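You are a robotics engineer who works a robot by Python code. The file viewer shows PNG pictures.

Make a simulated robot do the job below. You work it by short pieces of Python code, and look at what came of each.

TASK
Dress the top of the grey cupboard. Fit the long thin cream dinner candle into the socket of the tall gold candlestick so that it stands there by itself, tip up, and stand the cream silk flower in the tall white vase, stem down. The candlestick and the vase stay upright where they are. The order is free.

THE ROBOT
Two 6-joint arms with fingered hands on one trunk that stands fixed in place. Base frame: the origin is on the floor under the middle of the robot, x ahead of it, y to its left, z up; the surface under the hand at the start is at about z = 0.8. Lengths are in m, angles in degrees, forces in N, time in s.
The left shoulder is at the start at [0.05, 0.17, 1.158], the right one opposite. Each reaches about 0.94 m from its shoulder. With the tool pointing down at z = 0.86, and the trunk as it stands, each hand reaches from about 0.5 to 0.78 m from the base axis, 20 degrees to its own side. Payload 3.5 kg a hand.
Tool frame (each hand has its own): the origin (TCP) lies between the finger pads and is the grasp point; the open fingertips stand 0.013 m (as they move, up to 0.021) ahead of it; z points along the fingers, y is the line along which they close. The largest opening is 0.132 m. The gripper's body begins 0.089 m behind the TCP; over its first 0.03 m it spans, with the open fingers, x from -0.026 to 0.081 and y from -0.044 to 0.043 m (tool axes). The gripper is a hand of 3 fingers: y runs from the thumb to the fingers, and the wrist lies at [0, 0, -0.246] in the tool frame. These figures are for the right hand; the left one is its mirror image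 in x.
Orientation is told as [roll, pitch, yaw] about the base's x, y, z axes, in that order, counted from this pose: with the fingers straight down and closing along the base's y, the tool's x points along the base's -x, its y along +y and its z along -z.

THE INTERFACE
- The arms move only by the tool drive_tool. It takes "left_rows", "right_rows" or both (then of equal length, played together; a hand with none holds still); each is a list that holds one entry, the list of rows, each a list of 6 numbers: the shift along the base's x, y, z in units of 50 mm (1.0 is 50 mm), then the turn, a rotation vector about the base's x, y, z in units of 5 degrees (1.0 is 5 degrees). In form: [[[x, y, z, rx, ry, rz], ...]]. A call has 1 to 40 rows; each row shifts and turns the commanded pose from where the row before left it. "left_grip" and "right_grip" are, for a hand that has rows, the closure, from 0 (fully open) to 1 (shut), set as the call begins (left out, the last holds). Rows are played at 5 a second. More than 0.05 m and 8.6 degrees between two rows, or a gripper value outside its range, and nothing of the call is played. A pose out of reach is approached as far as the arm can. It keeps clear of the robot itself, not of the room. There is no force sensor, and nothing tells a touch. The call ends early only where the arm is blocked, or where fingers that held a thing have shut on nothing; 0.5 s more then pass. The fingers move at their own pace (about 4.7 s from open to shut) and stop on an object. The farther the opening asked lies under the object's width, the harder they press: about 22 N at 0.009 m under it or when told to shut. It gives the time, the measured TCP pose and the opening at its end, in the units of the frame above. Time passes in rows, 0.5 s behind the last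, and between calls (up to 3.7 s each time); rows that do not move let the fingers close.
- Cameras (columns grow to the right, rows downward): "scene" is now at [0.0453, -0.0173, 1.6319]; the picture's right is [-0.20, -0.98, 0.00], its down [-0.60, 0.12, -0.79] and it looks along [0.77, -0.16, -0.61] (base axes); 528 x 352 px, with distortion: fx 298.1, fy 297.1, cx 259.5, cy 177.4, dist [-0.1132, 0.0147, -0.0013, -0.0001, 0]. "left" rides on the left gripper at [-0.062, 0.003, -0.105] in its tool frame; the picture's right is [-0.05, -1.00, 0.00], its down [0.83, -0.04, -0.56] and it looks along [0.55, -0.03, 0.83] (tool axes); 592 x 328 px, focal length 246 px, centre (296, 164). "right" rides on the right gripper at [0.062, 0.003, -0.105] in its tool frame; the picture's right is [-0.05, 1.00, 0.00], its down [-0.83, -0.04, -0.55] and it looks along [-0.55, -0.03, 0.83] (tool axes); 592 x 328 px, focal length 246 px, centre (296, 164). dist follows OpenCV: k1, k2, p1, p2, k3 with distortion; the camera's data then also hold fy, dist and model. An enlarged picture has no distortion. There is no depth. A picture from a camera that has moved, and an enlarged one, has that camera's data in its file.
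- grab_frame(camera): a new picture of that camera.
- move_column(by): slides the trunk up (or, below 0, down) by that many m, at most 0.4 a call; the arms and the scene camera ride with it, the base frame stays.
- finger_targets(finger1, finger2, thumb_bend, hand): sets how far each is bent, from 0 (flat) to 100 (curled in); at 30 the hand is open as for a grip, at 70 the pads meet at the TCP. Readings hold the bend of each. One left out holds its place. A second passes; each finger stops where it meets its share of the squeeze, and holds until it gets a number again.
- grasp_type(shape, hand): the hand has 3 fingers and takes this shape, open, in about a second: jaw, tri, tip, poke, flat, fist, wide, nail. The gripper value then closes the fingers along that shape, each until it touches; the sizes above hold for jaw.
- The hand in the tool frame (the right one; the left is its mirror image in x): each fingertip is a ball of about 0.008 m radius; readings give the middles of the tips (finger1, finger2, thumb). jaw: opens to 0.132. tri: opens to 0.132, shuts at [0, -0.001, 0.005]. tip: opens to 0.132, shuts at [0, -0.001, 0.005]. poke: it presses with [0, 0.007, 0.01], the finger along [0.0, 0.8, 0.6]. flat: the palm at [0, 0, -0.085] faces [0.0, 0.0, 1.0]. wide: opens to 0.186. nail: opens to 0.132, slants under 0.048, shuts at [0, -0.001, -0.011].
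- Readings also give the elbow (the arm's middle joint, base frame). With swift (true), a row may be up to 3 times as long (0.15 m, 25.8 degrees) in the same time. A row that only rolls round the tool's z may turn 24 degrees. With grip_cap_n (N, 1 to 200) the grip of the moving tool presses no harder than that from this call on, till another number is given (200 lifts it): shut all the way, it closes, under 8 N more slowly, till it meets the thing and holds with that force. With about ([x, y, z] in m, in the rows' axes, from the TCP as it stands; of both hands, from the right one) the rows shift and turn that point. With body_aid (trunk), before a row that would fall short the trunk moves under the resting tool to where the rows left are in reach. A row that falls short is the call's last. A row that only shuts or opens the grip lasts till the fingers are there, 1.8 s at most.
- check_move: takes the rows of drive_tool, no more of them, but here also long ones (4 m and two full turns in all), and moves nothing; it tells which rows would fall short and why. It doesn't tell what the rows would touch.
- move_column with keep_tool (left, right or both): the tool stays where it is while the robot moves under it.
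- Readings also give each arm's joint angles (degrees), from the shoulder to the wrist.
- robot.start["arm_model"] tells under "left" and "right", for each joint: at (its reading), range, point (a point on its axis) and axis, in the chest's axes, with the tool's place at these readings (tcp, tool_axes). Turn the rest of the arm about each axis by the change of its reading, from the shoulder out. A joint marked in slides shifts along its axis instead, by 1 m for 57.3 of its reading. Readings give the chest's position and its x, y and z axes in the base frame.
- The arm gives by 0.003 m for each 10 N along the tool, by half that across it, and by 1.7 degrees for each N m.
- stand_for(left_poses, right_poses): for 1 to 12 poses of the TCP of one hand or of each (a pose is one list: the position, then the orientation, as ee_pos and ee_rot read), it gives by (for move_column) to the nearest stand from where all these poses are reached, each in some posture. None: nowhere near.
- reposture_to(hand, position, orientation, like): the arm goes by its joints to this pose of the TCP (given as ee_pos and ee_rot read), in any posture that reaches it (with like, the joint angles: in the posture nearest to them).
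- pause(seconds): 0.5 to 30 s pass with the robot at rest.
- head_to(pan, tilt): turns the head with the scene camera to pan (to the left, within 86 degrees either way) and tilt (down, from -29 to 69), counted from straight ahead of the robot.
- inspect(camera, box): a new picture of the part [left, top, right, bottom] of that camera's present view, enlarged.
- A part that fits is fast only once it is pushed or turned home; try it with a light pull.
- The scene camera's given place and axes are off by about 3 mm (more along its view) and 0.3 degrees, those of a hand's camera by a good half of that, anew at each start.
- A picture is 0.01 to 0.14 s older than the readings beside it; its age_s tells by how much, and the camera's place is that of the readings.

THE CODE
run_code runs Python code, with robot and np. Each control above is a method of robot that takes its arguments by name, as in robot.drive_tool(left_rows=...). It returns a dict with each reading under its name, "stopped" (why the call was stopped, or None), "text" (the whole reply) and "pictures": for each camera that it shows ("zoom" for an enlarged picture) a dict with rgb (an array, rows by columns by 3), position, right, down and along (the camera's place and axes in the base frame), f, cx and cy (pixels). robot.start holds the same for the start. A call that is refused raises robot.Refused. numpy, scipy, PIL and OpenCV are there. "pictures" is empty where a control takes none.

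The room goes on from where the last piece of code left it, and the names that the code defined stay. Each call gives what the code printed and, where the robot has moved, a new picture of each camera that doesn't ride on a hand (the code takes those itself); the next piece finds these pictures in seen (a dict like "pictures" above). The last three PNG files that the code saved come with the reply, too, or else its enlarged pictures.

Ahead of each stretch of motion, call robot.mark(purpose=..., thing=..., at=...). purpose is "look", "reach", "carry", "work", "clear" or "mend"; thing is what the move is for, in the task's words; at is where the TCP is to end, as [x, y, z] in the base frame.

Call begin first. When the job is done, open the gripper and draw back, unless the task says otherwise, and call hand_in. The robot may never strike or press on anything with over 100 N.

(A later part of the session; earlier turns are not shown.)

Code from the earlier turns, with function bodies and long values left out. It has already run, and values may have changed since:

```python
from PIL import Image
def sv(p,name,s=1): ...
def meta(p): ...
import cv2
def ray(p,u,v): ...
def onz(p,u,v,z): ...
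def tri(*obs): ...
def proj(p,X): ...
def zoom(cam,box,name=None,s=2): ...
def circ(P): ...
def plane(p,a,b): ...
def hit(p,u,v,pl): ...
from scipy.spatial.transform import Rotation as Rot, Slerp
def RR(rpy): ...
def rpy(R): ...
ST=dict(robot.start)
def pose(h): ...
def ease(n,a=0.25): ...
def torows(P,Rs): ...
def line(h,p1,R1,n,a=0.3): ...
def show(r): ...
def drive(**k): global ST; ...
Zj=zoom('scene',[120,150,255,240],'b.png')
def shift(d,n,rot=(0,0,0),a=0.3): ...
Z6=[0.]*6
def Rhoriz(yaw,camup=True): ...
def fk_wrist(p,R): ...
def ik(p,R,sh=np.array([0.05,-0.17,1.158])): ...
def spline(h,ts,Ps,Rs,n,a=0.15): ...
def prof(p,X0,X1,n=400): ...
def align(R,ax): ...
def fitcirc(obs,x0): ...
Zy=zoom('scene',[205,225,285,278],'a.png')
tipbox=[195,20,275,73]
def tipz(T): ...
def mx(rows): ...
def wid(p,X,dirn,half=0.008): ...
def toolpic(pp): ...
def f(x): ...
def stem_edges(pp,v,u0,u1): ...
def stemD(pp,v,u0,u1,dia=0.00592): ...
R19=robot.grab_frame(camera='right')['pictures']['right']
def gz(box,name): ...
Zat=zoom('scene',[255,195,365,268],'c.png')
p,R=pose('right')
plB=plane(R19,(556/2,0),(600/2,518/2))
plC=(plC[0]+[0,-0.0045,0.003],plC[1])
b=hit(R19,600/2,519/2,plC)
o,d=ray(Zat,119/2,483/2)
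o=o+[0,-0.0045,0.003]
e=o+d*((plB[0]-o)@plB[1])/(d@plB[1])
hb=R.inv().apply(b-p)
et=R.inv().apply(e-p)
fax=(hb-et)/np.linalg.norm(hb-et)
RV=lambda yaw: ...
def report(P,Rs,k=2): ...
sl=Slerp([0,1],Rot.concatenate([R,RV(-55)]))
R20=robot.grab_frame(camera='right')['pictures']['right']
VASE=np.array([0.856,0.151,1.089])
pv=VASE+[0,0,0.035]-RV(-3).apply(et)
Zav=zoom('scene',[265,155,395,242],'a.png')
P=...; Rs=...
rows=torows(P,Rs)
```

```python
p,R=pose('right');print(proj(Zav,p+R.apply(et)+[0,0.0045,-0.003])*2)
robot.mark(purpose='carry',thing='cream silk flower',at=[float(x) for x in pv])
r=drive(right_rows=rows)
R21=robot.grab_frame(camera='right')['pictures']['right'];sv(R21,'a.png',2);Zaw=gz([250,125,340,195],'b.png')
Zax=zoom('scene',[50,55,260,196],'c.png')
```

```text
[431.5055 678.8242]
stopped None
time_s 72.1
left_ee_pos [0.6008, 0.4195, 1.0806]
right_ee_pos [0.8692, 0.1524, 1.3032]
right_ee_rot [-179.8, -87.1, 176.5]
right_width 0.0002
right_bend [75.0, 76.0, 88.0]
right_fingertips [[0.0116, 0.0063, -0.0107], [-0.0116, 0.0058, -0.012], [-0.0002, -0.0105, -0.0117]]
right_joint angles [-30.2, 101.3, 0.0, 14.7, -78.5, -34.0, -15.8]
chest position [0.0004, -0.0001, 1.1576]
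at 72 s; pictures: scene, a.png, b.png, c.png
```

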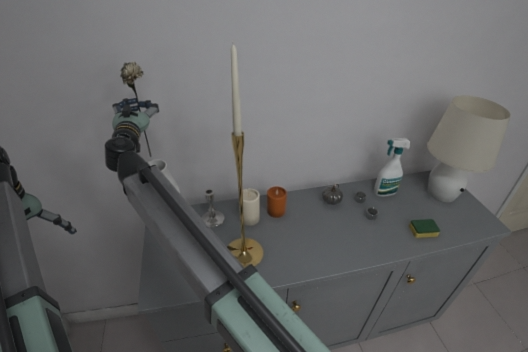

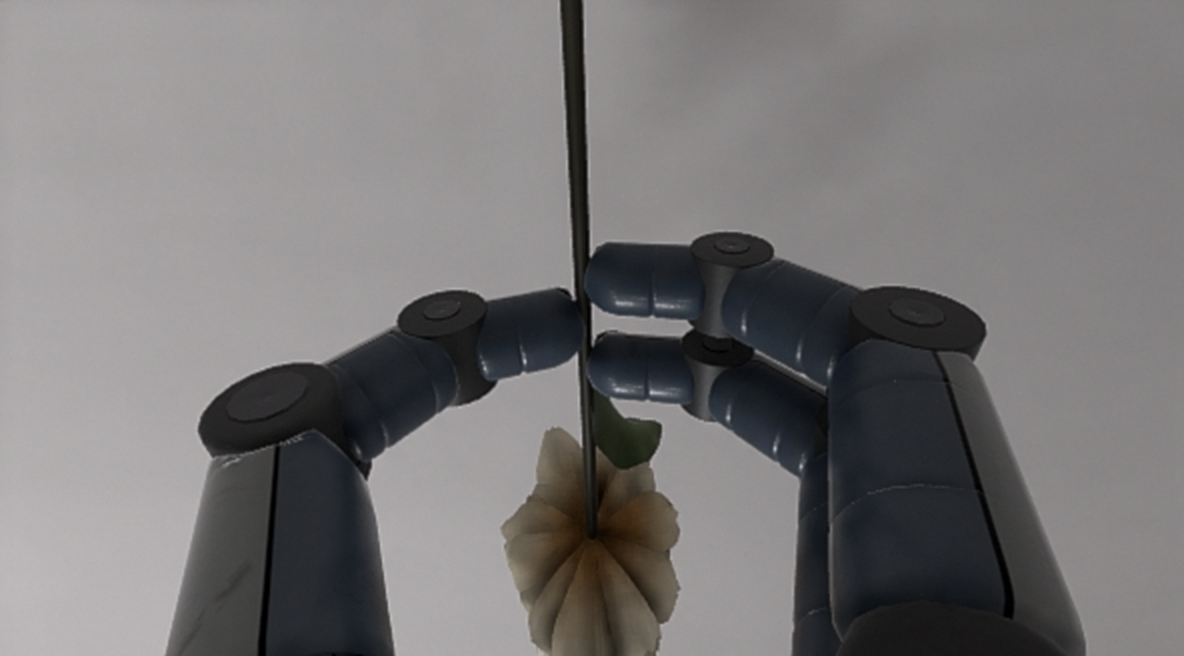

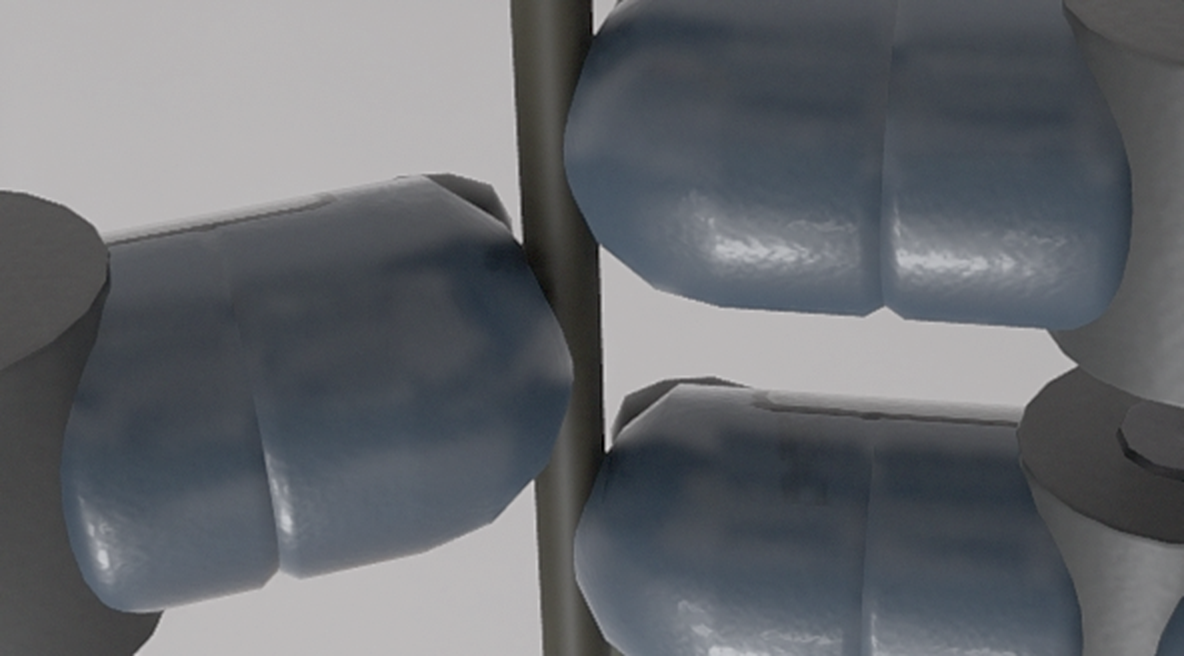

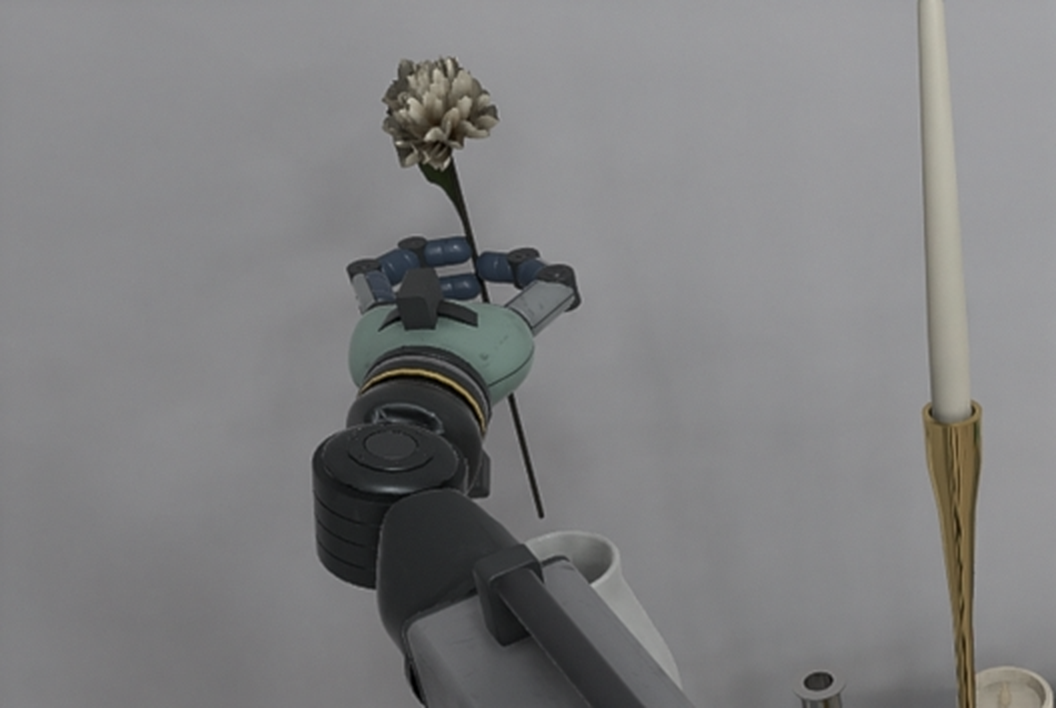

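```python
p,R=pose('right');SB=np.array([0,-0.0045,0.003])
g=p+R.apply([0,-0.002,-0.0115])
o,d=ray(Zax,541/2,517/2);o=o+SB
ts=np.linspace(0.9,1.1,2001);Q=o+ts[:,None]*d;k=np.argmin(abs(np.linalg.norm(Q-g,axis=1)-0.179));e=Q[k];print('end',e,'grip',g,R.inv().apply(e-p))
print('vase',circ([onz(dict(Zj,position=Zj['position']+SB),u/2,v/2,0.803) for u,v in [(322,655),(385,679),(450,665),(490,635),(503,605)]]))
for z in (1.089,1.093): print(z,circ([onz(dict(Zj,position=Zj['position']+SB),u/2,v/2,z) for u,v in [(192,150),(222,108),(300,86),(368,118),(335,158),(250,181)]]))
et=R.inv().apply(e-p);gt=np.array([0,-0.002,-0.0115]);fax=(gt-et)/np.linalg.norm(gt-et)
VASE=np.array([0.857,0.151,1.091]);Rv=RV(-3)
pf=VASE+[0,0,0.035]-Rv.apply(gt);print(pf)
P,Rs=spline('right',[1,4],[pf+[0,0,0.135],pf],[Rv,Rv],13,a=0.35)
report(P,Rs,1);rows=torows(P,Rs);print(mx(rows));print(robot.check_move(right_rows=[rows])['text'])
```

```text
end [0.866  0.1569 1.1239] grip [0.8576 0.1511 1.3026] [ 0.1789  0.0044 -0.0125]
vase (array([0.8571, 0.1516]), np.float64(0.046076069248262), np.float64(0.0006728101517182034))
1.089 (array([0.8594, 0.1529]), np.float64(0.034195059923081965), np.float64(0.0012259782799967298))
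1.093 (array([0.8534, 0.1516]), np.float64(0.03394450077362154), np.float64(0.0012169951088645062))
[0.8686 0.1524 1.126 ]
[0.8692 0.1524 1.3032] [-30.4 101.3  67.8 -78.5 -34.4 -15.8] end [0.866 0.157 1.124] dist end/head/cam/mid/wrist [0.312, 0.301, 0.272, 0.283, 0.276]
[0.8691 0.1524 1.3003] [-30.4 101.1  67.8 -78.3 -34.4 -16.1] end [0.865 0.156 1.121] dist end/head/cam/mid/wrist [0.311, 0.301, 0.272, 0.283, 0.275]
[0.869  0.1524 1.2918] [-30.4 100.7  67.6 -77.7 -34.4 -16.9] end [0.863 0.155 1.113] dist end/head/cam/mid/wrist [0.309, 0.303, 0.27, 0.283, 0.275]
[0.8687 0.1524 1.2787] [-30.3 100.   67.4 -76.9 -34.4 -17.9] end [0.859 0.152 1.1  ] dist end/head/cam/mid/wrist [0.305, 0.304, 0.269, 0.283, 0.275]
[0.8686 0.1524 1.2622] [-30.3  98.8  67.2 -77.5 -34.3 -17.3] end [0.857 0.151 1.083] dist end/head/cam/mid/wrist [0.302, 0.305, 0.268, 0.283, 0.275]
[0.8686 0.1524 1.2443] [-30.3  97.3  66.9 -79.6 -34.  -14.7] end [0.857 0.151 1.065] dist end/head/cam/mid/wrist [0.302, 0.305, 0.268, 0.283, 0.275]
[0.8686 0.1524 1.2263] [-30.3  95.8  66.7 -81.9 -33.7 -11.9] end [0.857 0.151 1.047] dist end/head/cam/mid/wrist [0.302, 0.305, 0.268, 0.283, 0.275]
[0.8686 0.1524 1.2081] [-30.3  94.2  66.6 -84.2 -33.5  -9.1] end [0.857 0.151 1.029] dist end/head/cam/mid/wrist [0.302, 0.305, 0.268, 0.283, 0.275]
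[0.8686 0.1524 1.1896] [-30.3  92.6  66.4 -86.6 -33.4  -6.3] end [0.857 0.151 1.011] dist end/head/cam/mid/wrist [0.302, 0.305, 0.268, 0.283, 0.275]
[0.8686 0.1524 1.171 ] [-30.3  91.   66.4 -89.1 -33.3  -3.4] end [0.857 0.151 0.992] dist end/head/cam/mid/wrist [0.302, 0.305, 0.268, 0.283, 0.275]
[0.8686 0.1524 1.1534] [-30.3  89.5  66.4 -91.4 -33.3  -0.6] end [0.857 0.151 0.974] dist end/head/cam/mid/wrist [0.302, 0.305, 0.268, 0.283, 0.275]
[0.8686 0.1524 1.1389] [-30.3  88.2  66.4 -93.3 -33.4   1.7] end [0.857 0.151 0.96 ] dist end/head/cam/mid/wrist [0.302, 0.305, 0.268, 0.283, 0.275]
[0.8686 0.1524 1.1293] [-30.3  87.4  66.4 -94.5 -33.4   3.2] end [0.857 0.151 0.95 ] dist end/head/cam/mid/wrist [0.302, 0.305, 0.268, 0.283, 0.275]
[0.8686 0.1524 1.126 ] [-30.3  87.1  66.5 -95.  -33.5   3.7] end [0.857 0.151 0.947] dist end/head/cam/mid/wrist [0.302, 0.305, 0.268, 0.283, 0.275]
(np.float64(0.01864035692950683), np.float64(1.2781863858945373))
every row is in reach
right fingertips at the last pose, as now bent (base frame): [[0.858, 0.159, 1.113], [0.857, 0.159, 1.137], [0.856, 0.142, 1.126]]
at 72 s; pictures: scene
```

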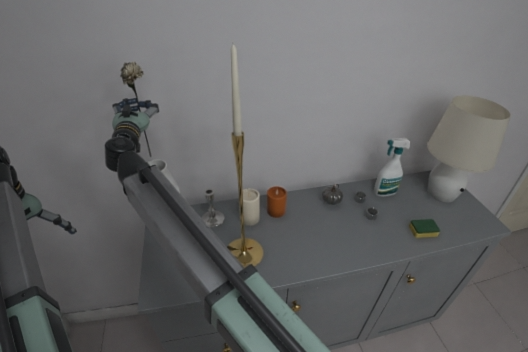

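```python
robot.mark(purpose='carry',thing='cream silk flower into the tall white vase',at=[float(x) for x in pf])
r=drive(right_rows=rows)
R22=robot.grab_frame(camera='right')['pictures']['right'];sv(R22,'a.png',2)
Zay=zoom('scene',[80,105,230,205],'c.png')
```

```text
stopped None
time_s 75.1
left_ee_pos [0.6008, 0.4195, 1.0806]
right_ee_pos [0.8699, 0.1533, 1.126]
right_ee_rot [-112.3, -88.1, 109.4]
right_width 0.0002
right_bend [75.0, 75.0, 88.0]
right_fingertips [[0.0116, 0.0063, -0.0107], [-0.012, 0.0054, -0.0103], [-0.0002, -0.0105, -0.0117]]
right_joint angles [-30.3, 87.1, 0.0, 14.0, -95.8, -33.4, 4.7]
chest position [0.0004, -0.0001, 1.1576]
at 75 s; pictures: scene, a.png, c.png
```

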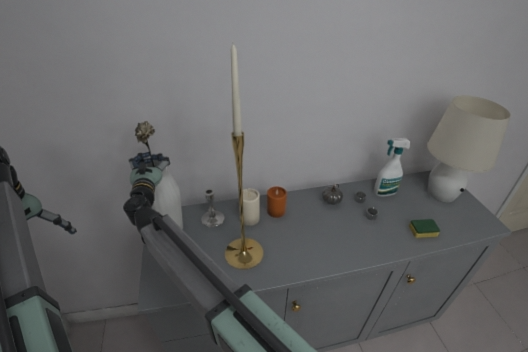

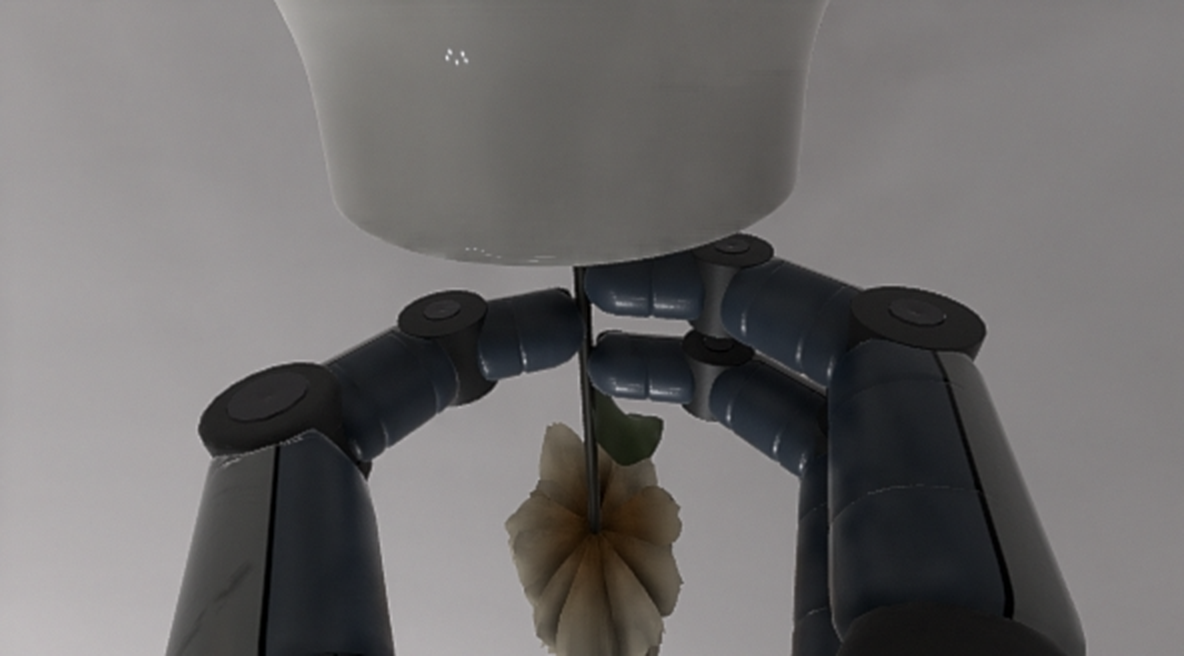

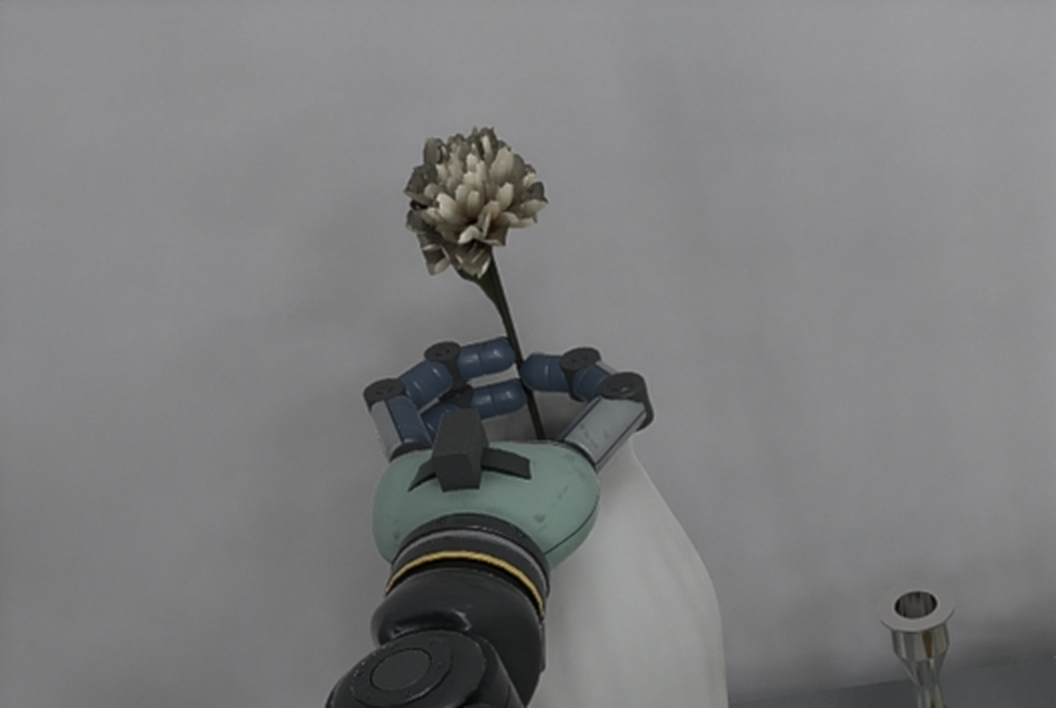

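```python
robot.mark(purpose='clear',thing='cream silk flower',at=[0.73,0.15,1.15])
r=drive(right_rows=[Z6]*4,right_grip=0.05)
R23=robot.grab_frame(camera='right')['pictures']['right'];sv(R23,'a.png',2)
Zaz=zoom('scene',[80,105,230,205],'c.png')
```

```text
stopped None
time_s 77.5
left_ee_pos [0.6008, 0.4195, 1.0806]
right_ee_pos [0.87, 0.1529, 1.1256]
right_ee_rot [-112.0, -88.0, 109.0]
right_width 0.1262
right_bend [32.0, 32.0, 31.0]
right_fingertips [[0.0118, 0.0697, 0.0049], [-0.0123, 0.0703, 0.0049], [-0.0002, -0.0731, 0.0041]]
right_joint angles [-30.3, 87.0, 0.0, 14.0, -95.8, -33.4, 4.8]
chest position [0.0004, -0.0001, 1.1576]
at 78 s; pictures: scene, a.png, c.png
```

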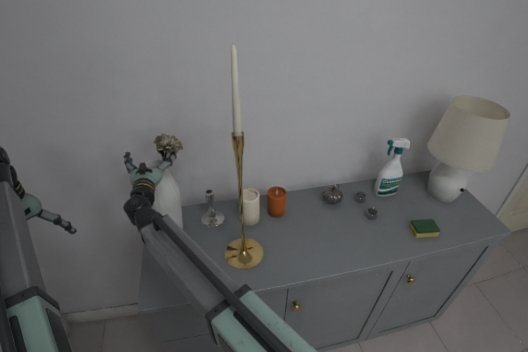

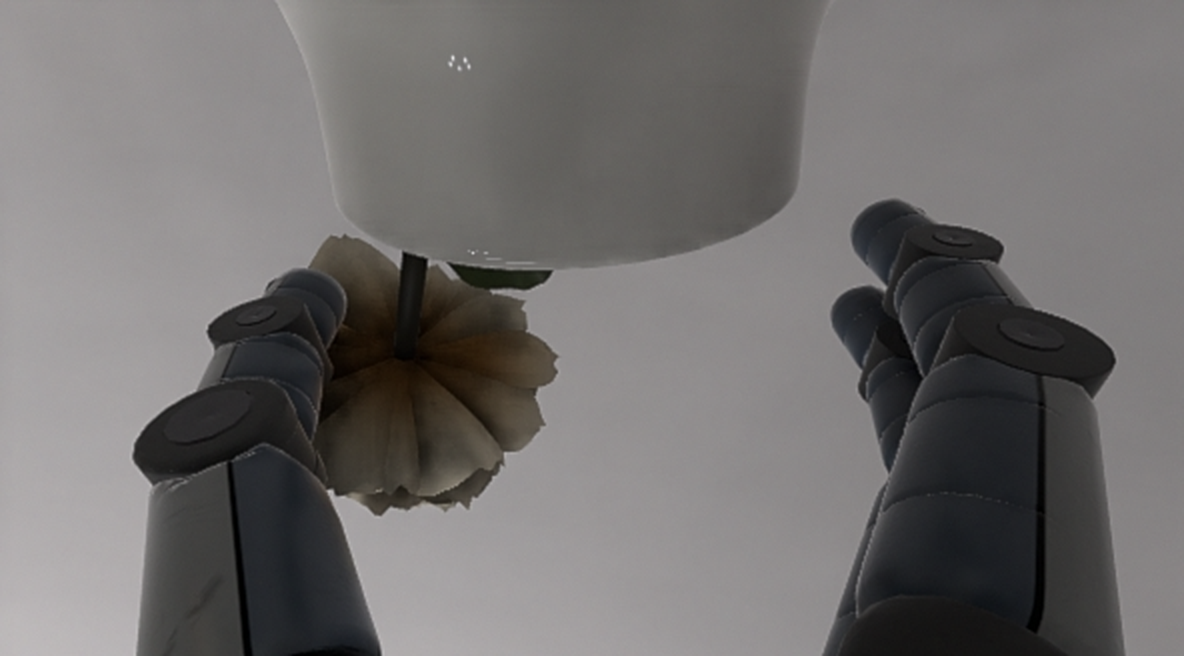

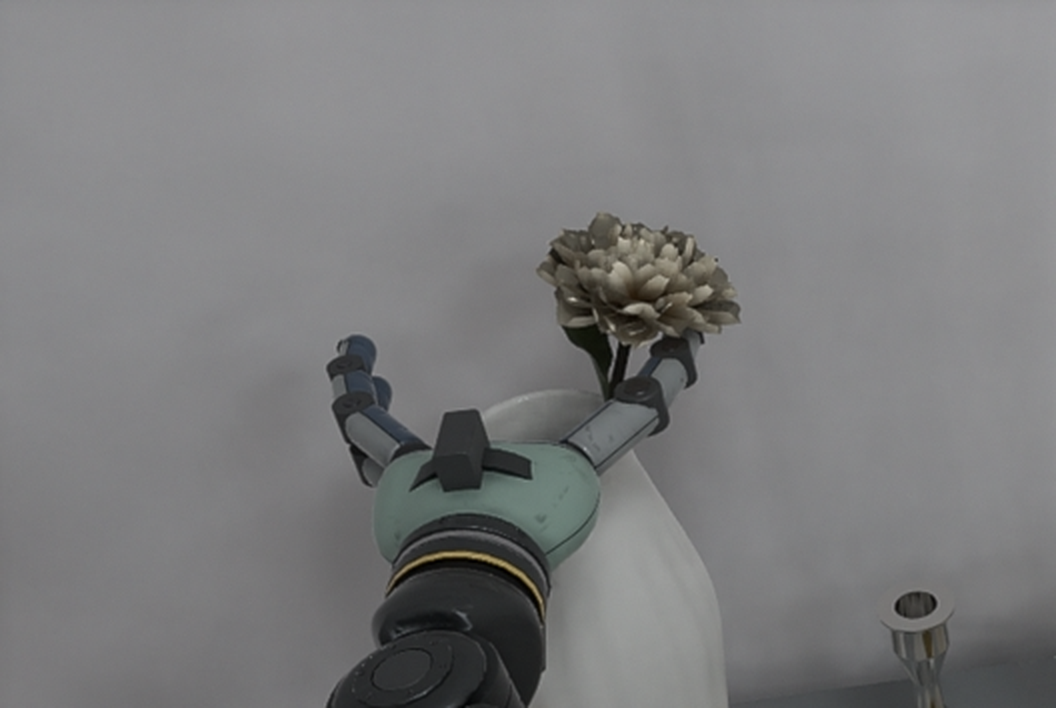

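```python
p,R=pose('right');pe=np.array([0.735,0.13,1.13])
robot.mark(purpose='clear',thing='cream silk flower',at=[float(x) for x in pe])
P,Rs=spline('right',[1,1.4,2],[p+[-0.022,-0.026,0],p+[-0.06,-0.028,0.001],pe],[R,R,R],16,a=0.2)
rows=torows(P,Rs);print(mx(rows));t=robot.check_move(right_rows=[rows])['text'];print(t)
assert 'every row' in t
r=drive(right_rows=rows)
R24=robot.grab_frame(camera='right')['pictures']['right'];sv(R24,'a.png',2)
Zba=zoom('scene',[90,130,255,240],'b.png');Zbb=zoom('scene',[150,35,320,149],'c.png');print(tipz(zoom('scene',tipbox)))
```

```text
(np.float64(0.018062054984723266), np.float64(0.0))
every row is in reach
right fingertips at the last pose, as now bent (base frame): [[0.742, 0.199, 1.116], [0.742, 0.201, 1.14], [0.734, 0.057, 1.133]]
stopped None
time_s 81.2
left_ee_pos [0.6006, 0.4195, 1.0807]
right_ee_pos [0.7339, 0.1298, 1.1296]
right_ee_rot [-112.1, -88.0, 109.1]
right_width 0.1249
right_bend [32.0, 32.0, 32.0]
right_fingertips [[0.0118, 0.0697, 0.0049], [-0.0123, 0.0703, 0.0049], [-0.0004, -0.0721, 0.0044]]
right_joint angles [-35.5, 86.8, 0.0, 6.8, -95.2, -38.6, 4.3]
chest position [0.0002, -0.0002, 1.1576]
[ 0.69   -0.0948  1.4802]
at 81 s; pictures: scene, a.png, b.png, c.png
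```

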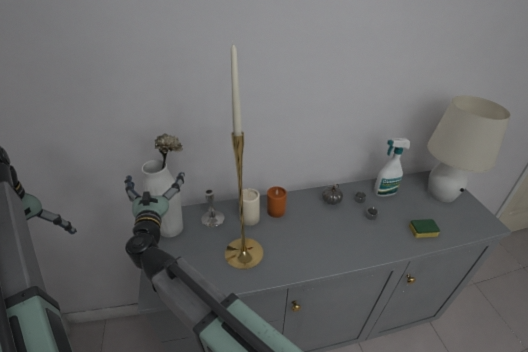

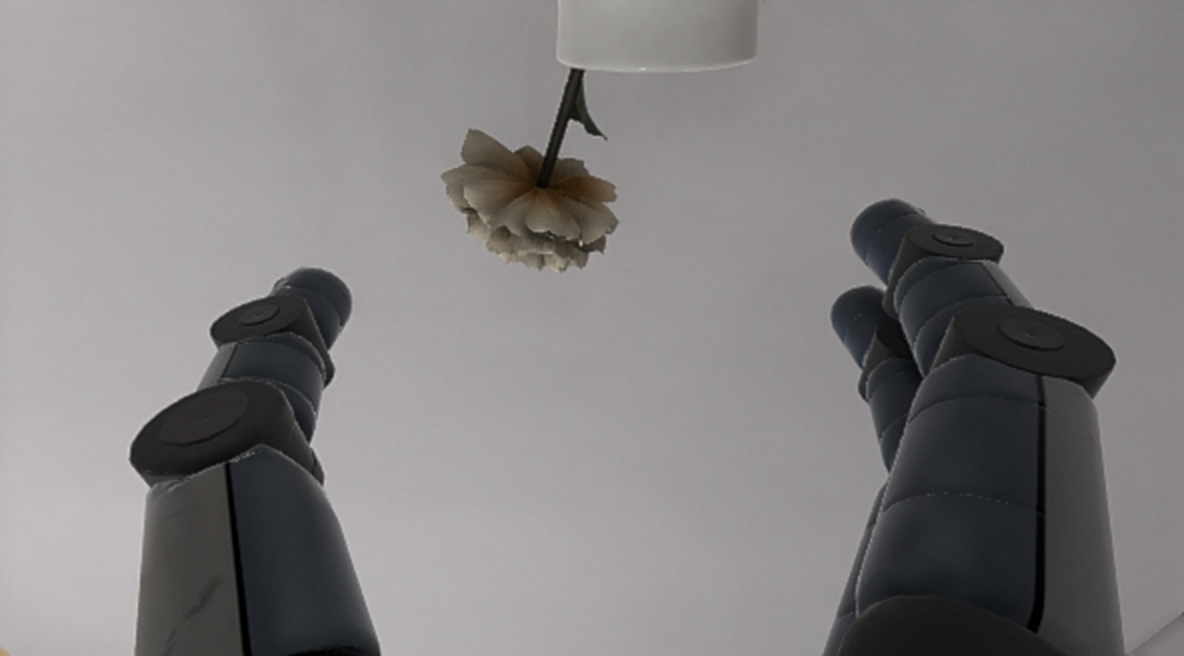

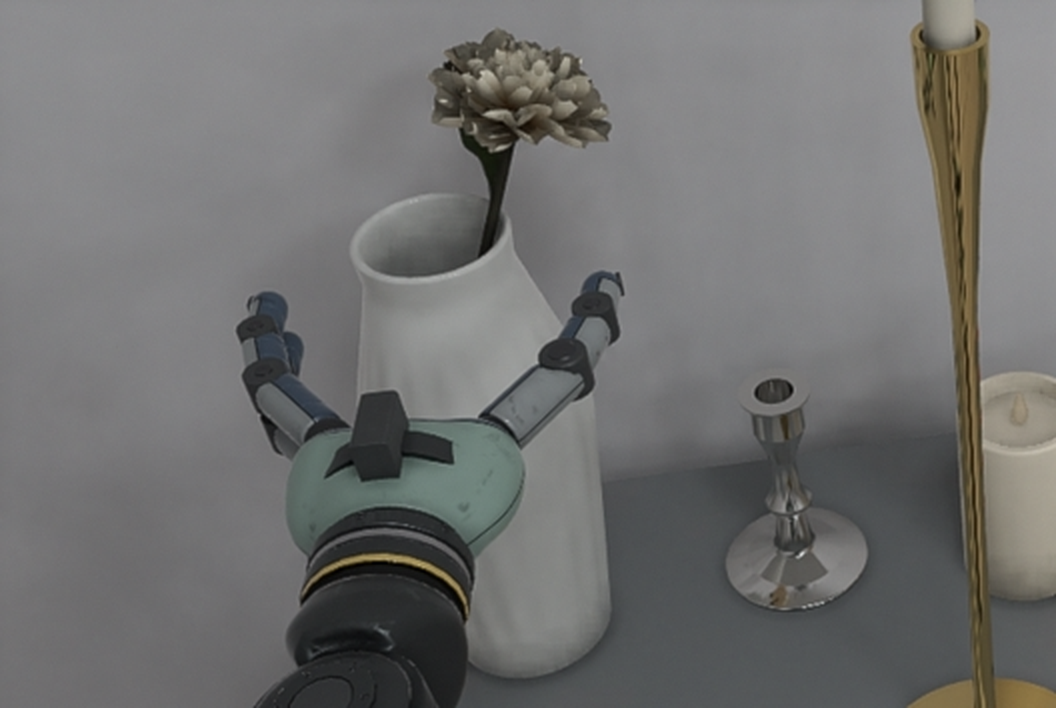

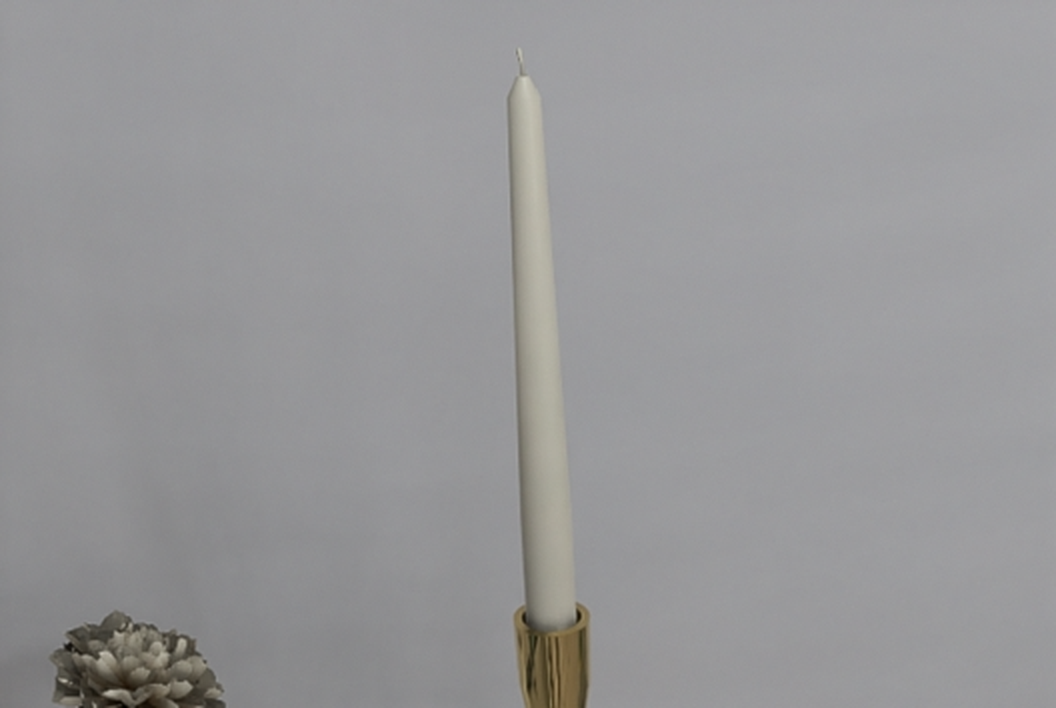

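```python
Hb,res=tri((R23,404/2,355/2),(R24,541/2,185/2));print(Hb,res)
n1=plane(R24,(577/2,70/2),(541/2,185/2))[1];n2=plane(R23,(415/2,256/2),(404/2,355/2))[1];n3=plane(Zba,(485/2,252/2),(508/2,155/2))[1]
for a,b in((n1,n2),(n2,n3)):
    a=np.cross(a,b);a/=np.linalg.norm(a)*np.sign(a[2]);print(a,np.degrees(np.arccos(a[2])),'end',Hb-0.256*a,'r',np.linalg.norm((Hb-0.256*a-VASE)[:2]))
Zbc=zoom('scene',[120,150,255,240]);Zbd=zoom('scene',[205,225,285,278])
Image.fromarray(np.vstack([np.hstack([Zj['rgb'],Zbc['rgb']]),np.hstack([Zy['rgb'],Zbd['rgb']])])).save('a.png')
Zbe=zoom('scene',[130,128,200,180],'b.png');Zbf=zoom('scene',[200,80,528,300],'c.png')
```

```text
[0.8785 0.0958 1.149 ] [0.0011, 0.0011]
[ 0.2036 -0.3637  0.909 ] 24.631759035772316 end [0.8264 0.1889 0.9163] r 0.04875307436806246
[ 0.2387 -0.3706  0.8976] 26.15686585682655 end [0.8174 0.1907 0.9192] r 0.05608602871361647
at 81 s; pictures: a.png, b.png, c.png
```

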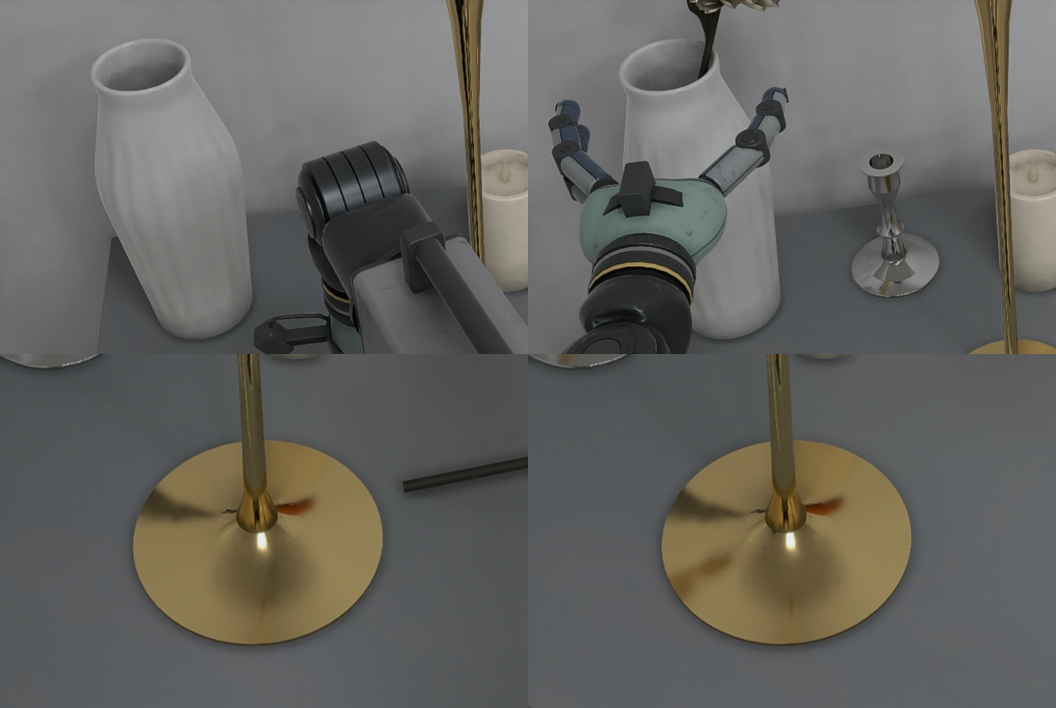

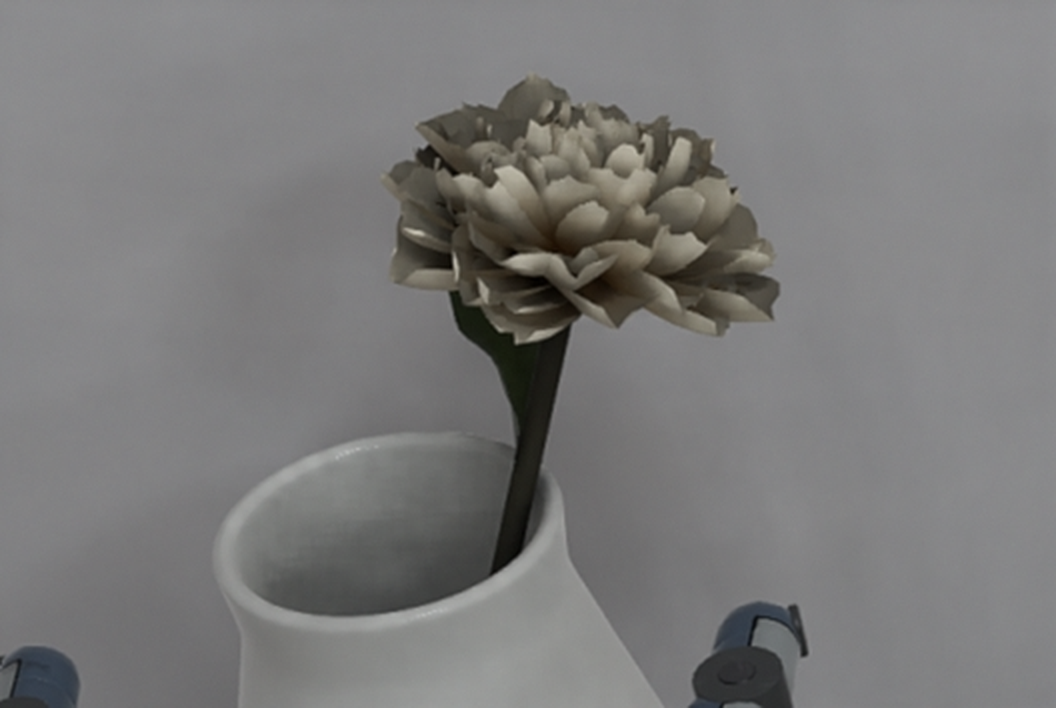

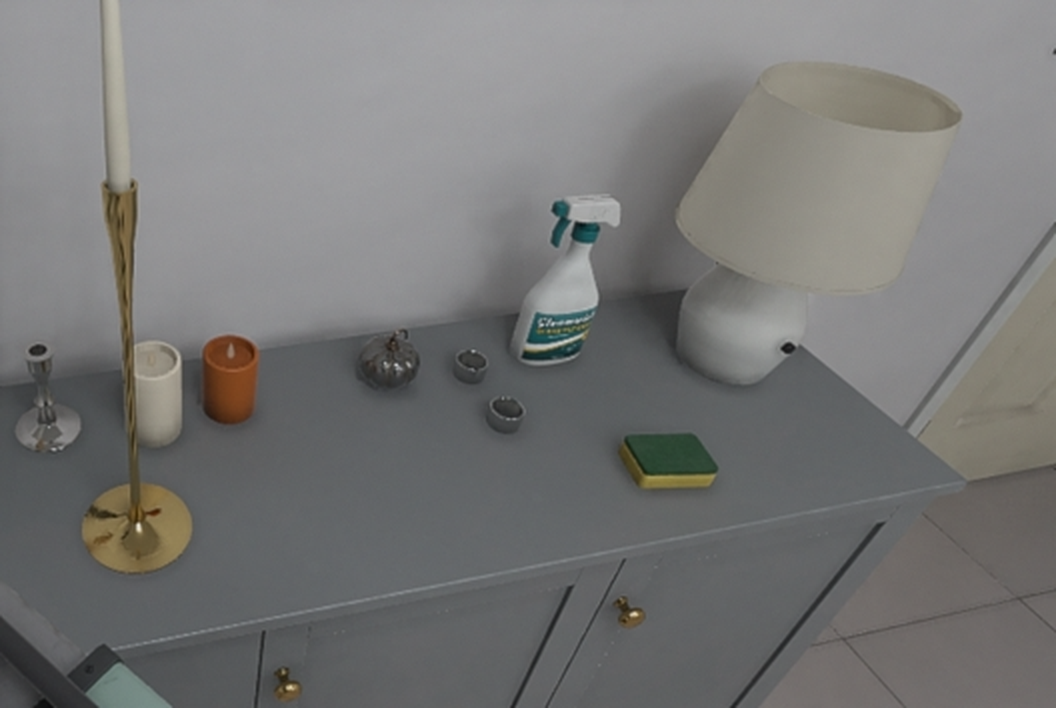

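```python
Zbg=zoom('scene',[80,105,230,205])
A=Zaz['rgb'];B=Zbg['rgb']
def match(A,B,box):
    x0,y0,x1,y1=box;k=4
    a=cv2.resize(cv2.cvtColor(A,cv2.COLOR_RGB2GRAY),None,fx=k,fy=k,interpolation=cv2.INTER_CUBIC);b=cv2.resize(cv2.cvtColor(B,cv2.COLOR_RGB2GRAY),None,fx=k,fy=k,interpolation=cv2.INTER_CUBIC)
    m=cv2.matchTemplate(b,a[y0*k:y1*k,x0*k:x1*k],cv2.TM_CCOEFF_NORMED);_,v,_,l=cv2.minMaxLoc(m);return l[0]/k-x0,l[1]/k-y0,v
print('head',match(A,B,(268,103,372,160)),'silver',match(A,B,(435,290,480,345)),'mm/px',0.92/Zbg['f']*1000)
Image.fromarray(np.hstack([A[90:230,240:390],B[90:230,240:390]])).resize((1200,560),Image.LANCZOS).save('a.png')
Zbh=zoom('right',[200,0,400,145],'b.png')
Image.fromarray((255*(R23['rgb'][100:270,90:310]/255.)**0.6).astype('uint8')).resize((1100,850),Image.LANCZOS).save('c.png')
```

```text
head (-3.0, -0.5, 0.6278343200683594) silver (0.0, 0.0, 0.9967951774597168) mm/px 0.9305148174370386
at 81 s; pictures: a.png, b.png, c.png
```

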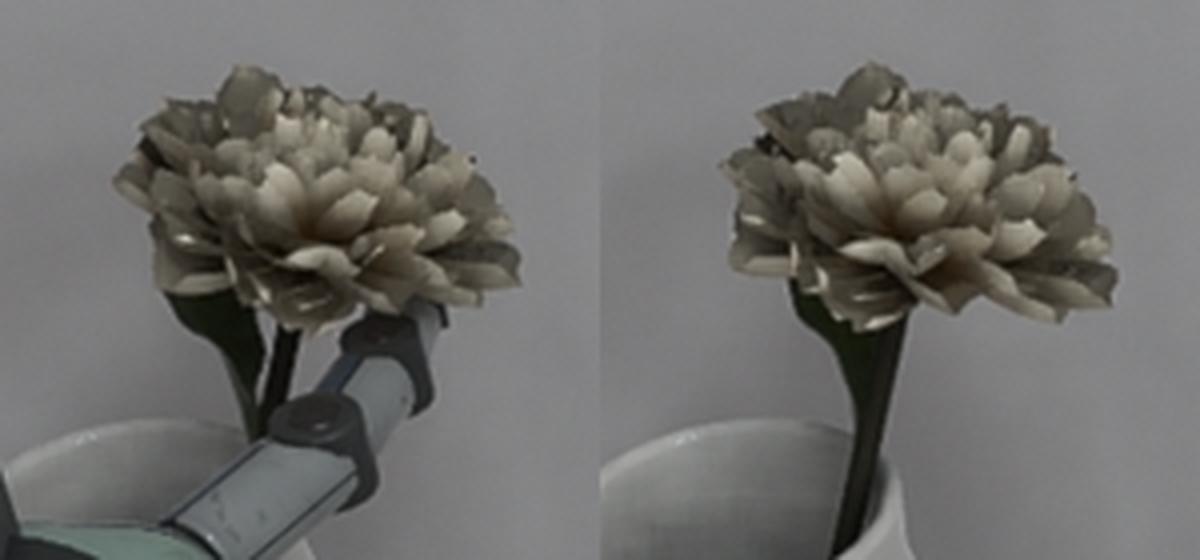

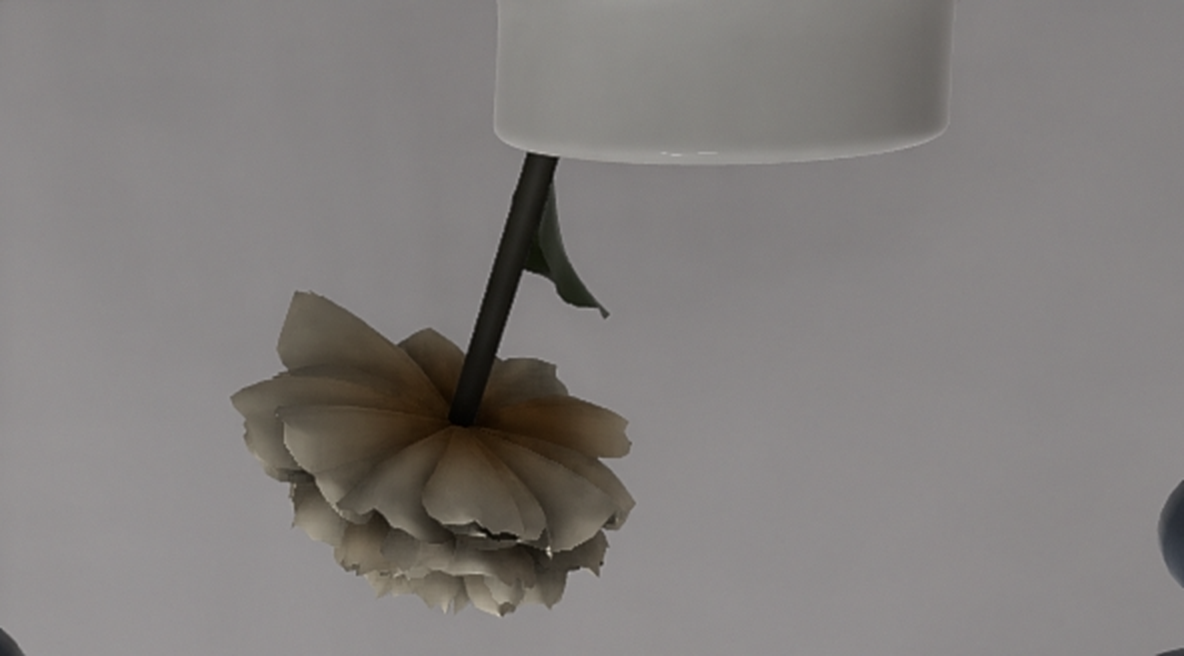

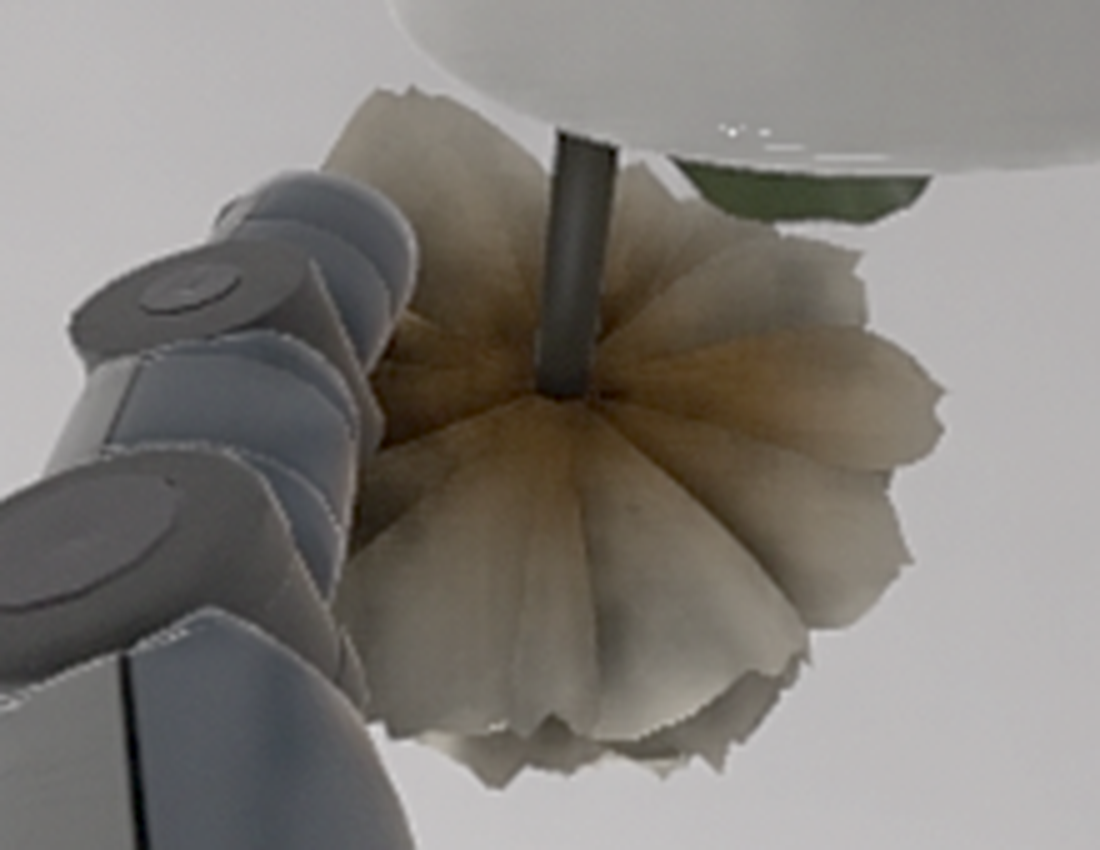

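```python
Zbe_=dict(Zbe,position=Zbe['position']+SB)
plB=plane(Zbh,(541/2,158/2),(462/2,418/2));plC=plane(Zbe_,(508/2,558/2),(554/2,340/2))
b=hit(Zbh,462/2,420/2,plC);a=hit(Zbh,541/2,158/2,plC);ax_=(b-a)/np.linalg.norm(b-a)
print(b,a,ax_,np.degrees(np.arccos(ax_[2])));en=b-0.256*ax_;print(en,np.linalg.norm((en-VASE)[:2]))
rim=b-ax_*(b[2]-1.09)/ax_[2];print('at rim',rim,np.linalg.norm((rim-VASE)[:2]))
Zaz_=dict(Zaz,position=Zaz['position']+SB);plC0=plane(Zaz_,(615/2,385/2),(624/2,347/2))
print('before',hit(R23,404/2,355/2,plC0),hit(R23,415/2,256/2,plC0))
print('petal now',tri((Zbh,297/2,292/2),(Zbe_,773/2,320/2)),tri((Zbh,231/2,399/2),(Zbe_,773/2,320/2)))
# vase outline -> radius by height
Zj_=dict(Zj,position=Zj['position']+SB)
for u,v in [(383,148),(420,205),(465,275),(482,335),(492,440),(500,540),(503,600),(196,205),(191,290),(190,340),(197,385),(235,470),(280,565),(318,645)]:
    o,d=ray(Zj_,u/2,v/2);t=((VASE-o)[:2]@d[:2])/(d[:2]@d[:2]);q=o+t*d;print(round(q[2],3),round(np.linalg.norm((q-VASE)[:2]),4))
```

```text
[1.0007 0.0762 1.1891] [0.9752 0.1081 1.1072] [ 0.2782 -0.3488  0.8949] 26.499057448732493
[0.9294 0.1655 0.96  ] 0.0738896252798258
at rim [0.9699 0.1149 1.09  ] 0.11849533736394609
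before [0.8634 0.1051 1.138 ] [0.8548 0.1184 1.1059]
petal now (array([0.8828, 0.0597, 1.121 ]), [0.0014, 0.0014]) (array([0.8543, 0.0541, 1.1367]), [0.0019, 0.0019])
1.072 0.0369
1.04 0.0464
0.998 0.0586
0.962 0.0602
0.898 0.0546
0.833 0.0481
0.792 0.0431
1.066 0.0407
1.025 0.0524
1.0 0.0588
0.976 0.0616
0.922 0.0575
0.858 0.0514
0.799 0.0459
at 81 s; pictures: none, as the robot has not moved
```

```python
axf=np.array([0.22,-0.365,0.904])
# calibrate bloom centre offset from the held pose
hbh=pf+Rv.apply([-0.0756,-0.003,-0.012]);Zay_=dict(Zay,position=Zay['position']+SB)
for k in (0.005,0.01,0.015,0.02): print(k,proj(Zay_,hbh+[0,0,k])*2)
print('seen centre',(404+548)/2,(127+278)/2)
for nm,pp,uv,Zs_,c in (('before',R23,(404/2,353/2),Zaz_,(639,279)),('now',Zbh,(462/2,418/2),Zbe_,(581,208))):
    o,d=ray(pp,*uv)
    for k in (0.01,0.015):
        ts=np.linspace(0.1,0.35,501);er=[np.linalg.norm(proj(Zs_,o+t*d+k*axf)*2-c) for t in ts];i=np.argmin(er);print(nm,k,o+ts[i]*d,er[i])
```

```text
0.005 [483.5368 222.2445]
0.01 [480.8109 212.116 ]
0.015 [478.0656 201.915 ]
0.02 [475.3006 191.641 ]
seen centre 476.0 202.5
before 0.01 [0.8764 0.0979 1.1474] 6.1153569376744805
before 0.015 [0.8727 0.1    1.1446] 4.707419677177949
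now 0.01 [0.8771 0.0961 1.1477] 18.76466476867084
now 0.015 [0.8715 0.097  1.1458] 19.989795318289467
at 81 s; pictures: none, as the robot has not moved
```

```python
r=robot.pause(seconds=2.0);ST.update(r)
Zbi=zoom('scene',[80,105,230,205]);print('head',match(Zbg['rgb'],Zbi['rgb'],(268,103,372,160)));print(tipz(zoom('scene',tipbox)))
Zbj=zoom('scene',[60,35,400,285],'a.png')
```

```text
head (0.0, 0.0, 0.9991905689239502)
[ 0.69   -0.0948  1.4802]
at 83 s; pictures: scene, a.png
```

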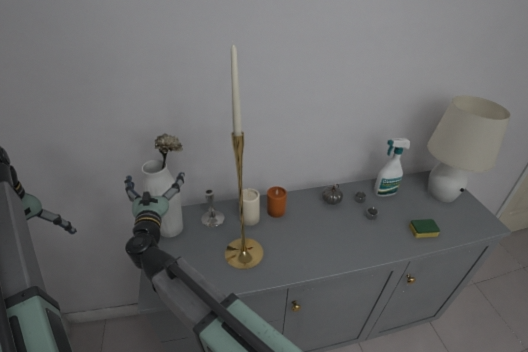

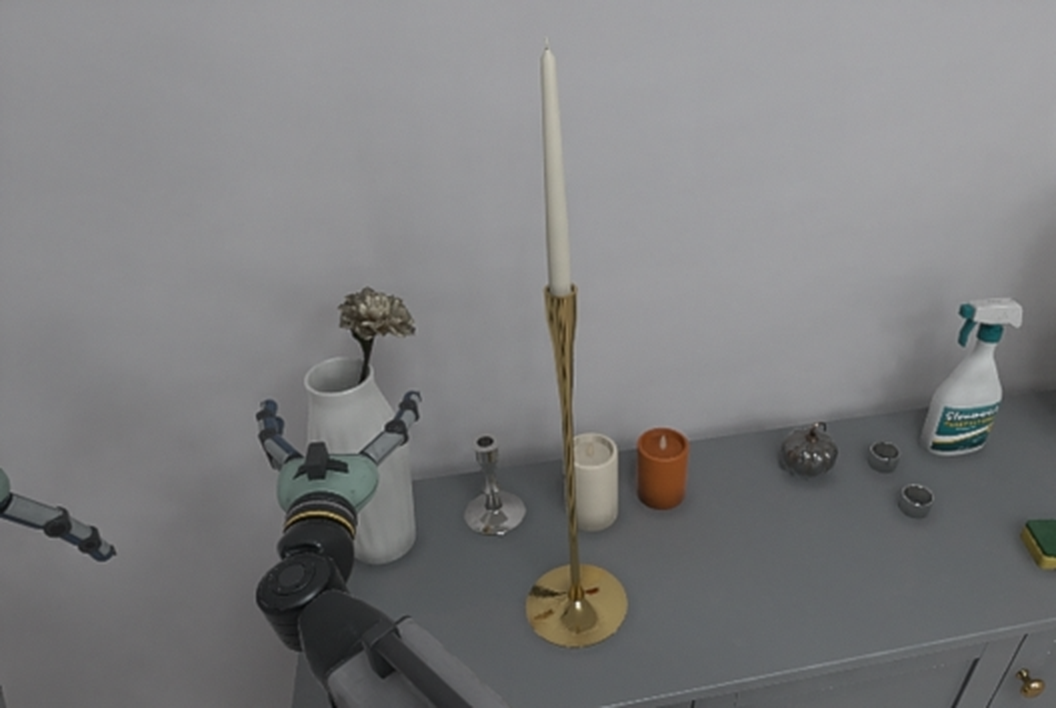

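Request:
hand_in()

```text
Handed in.
```

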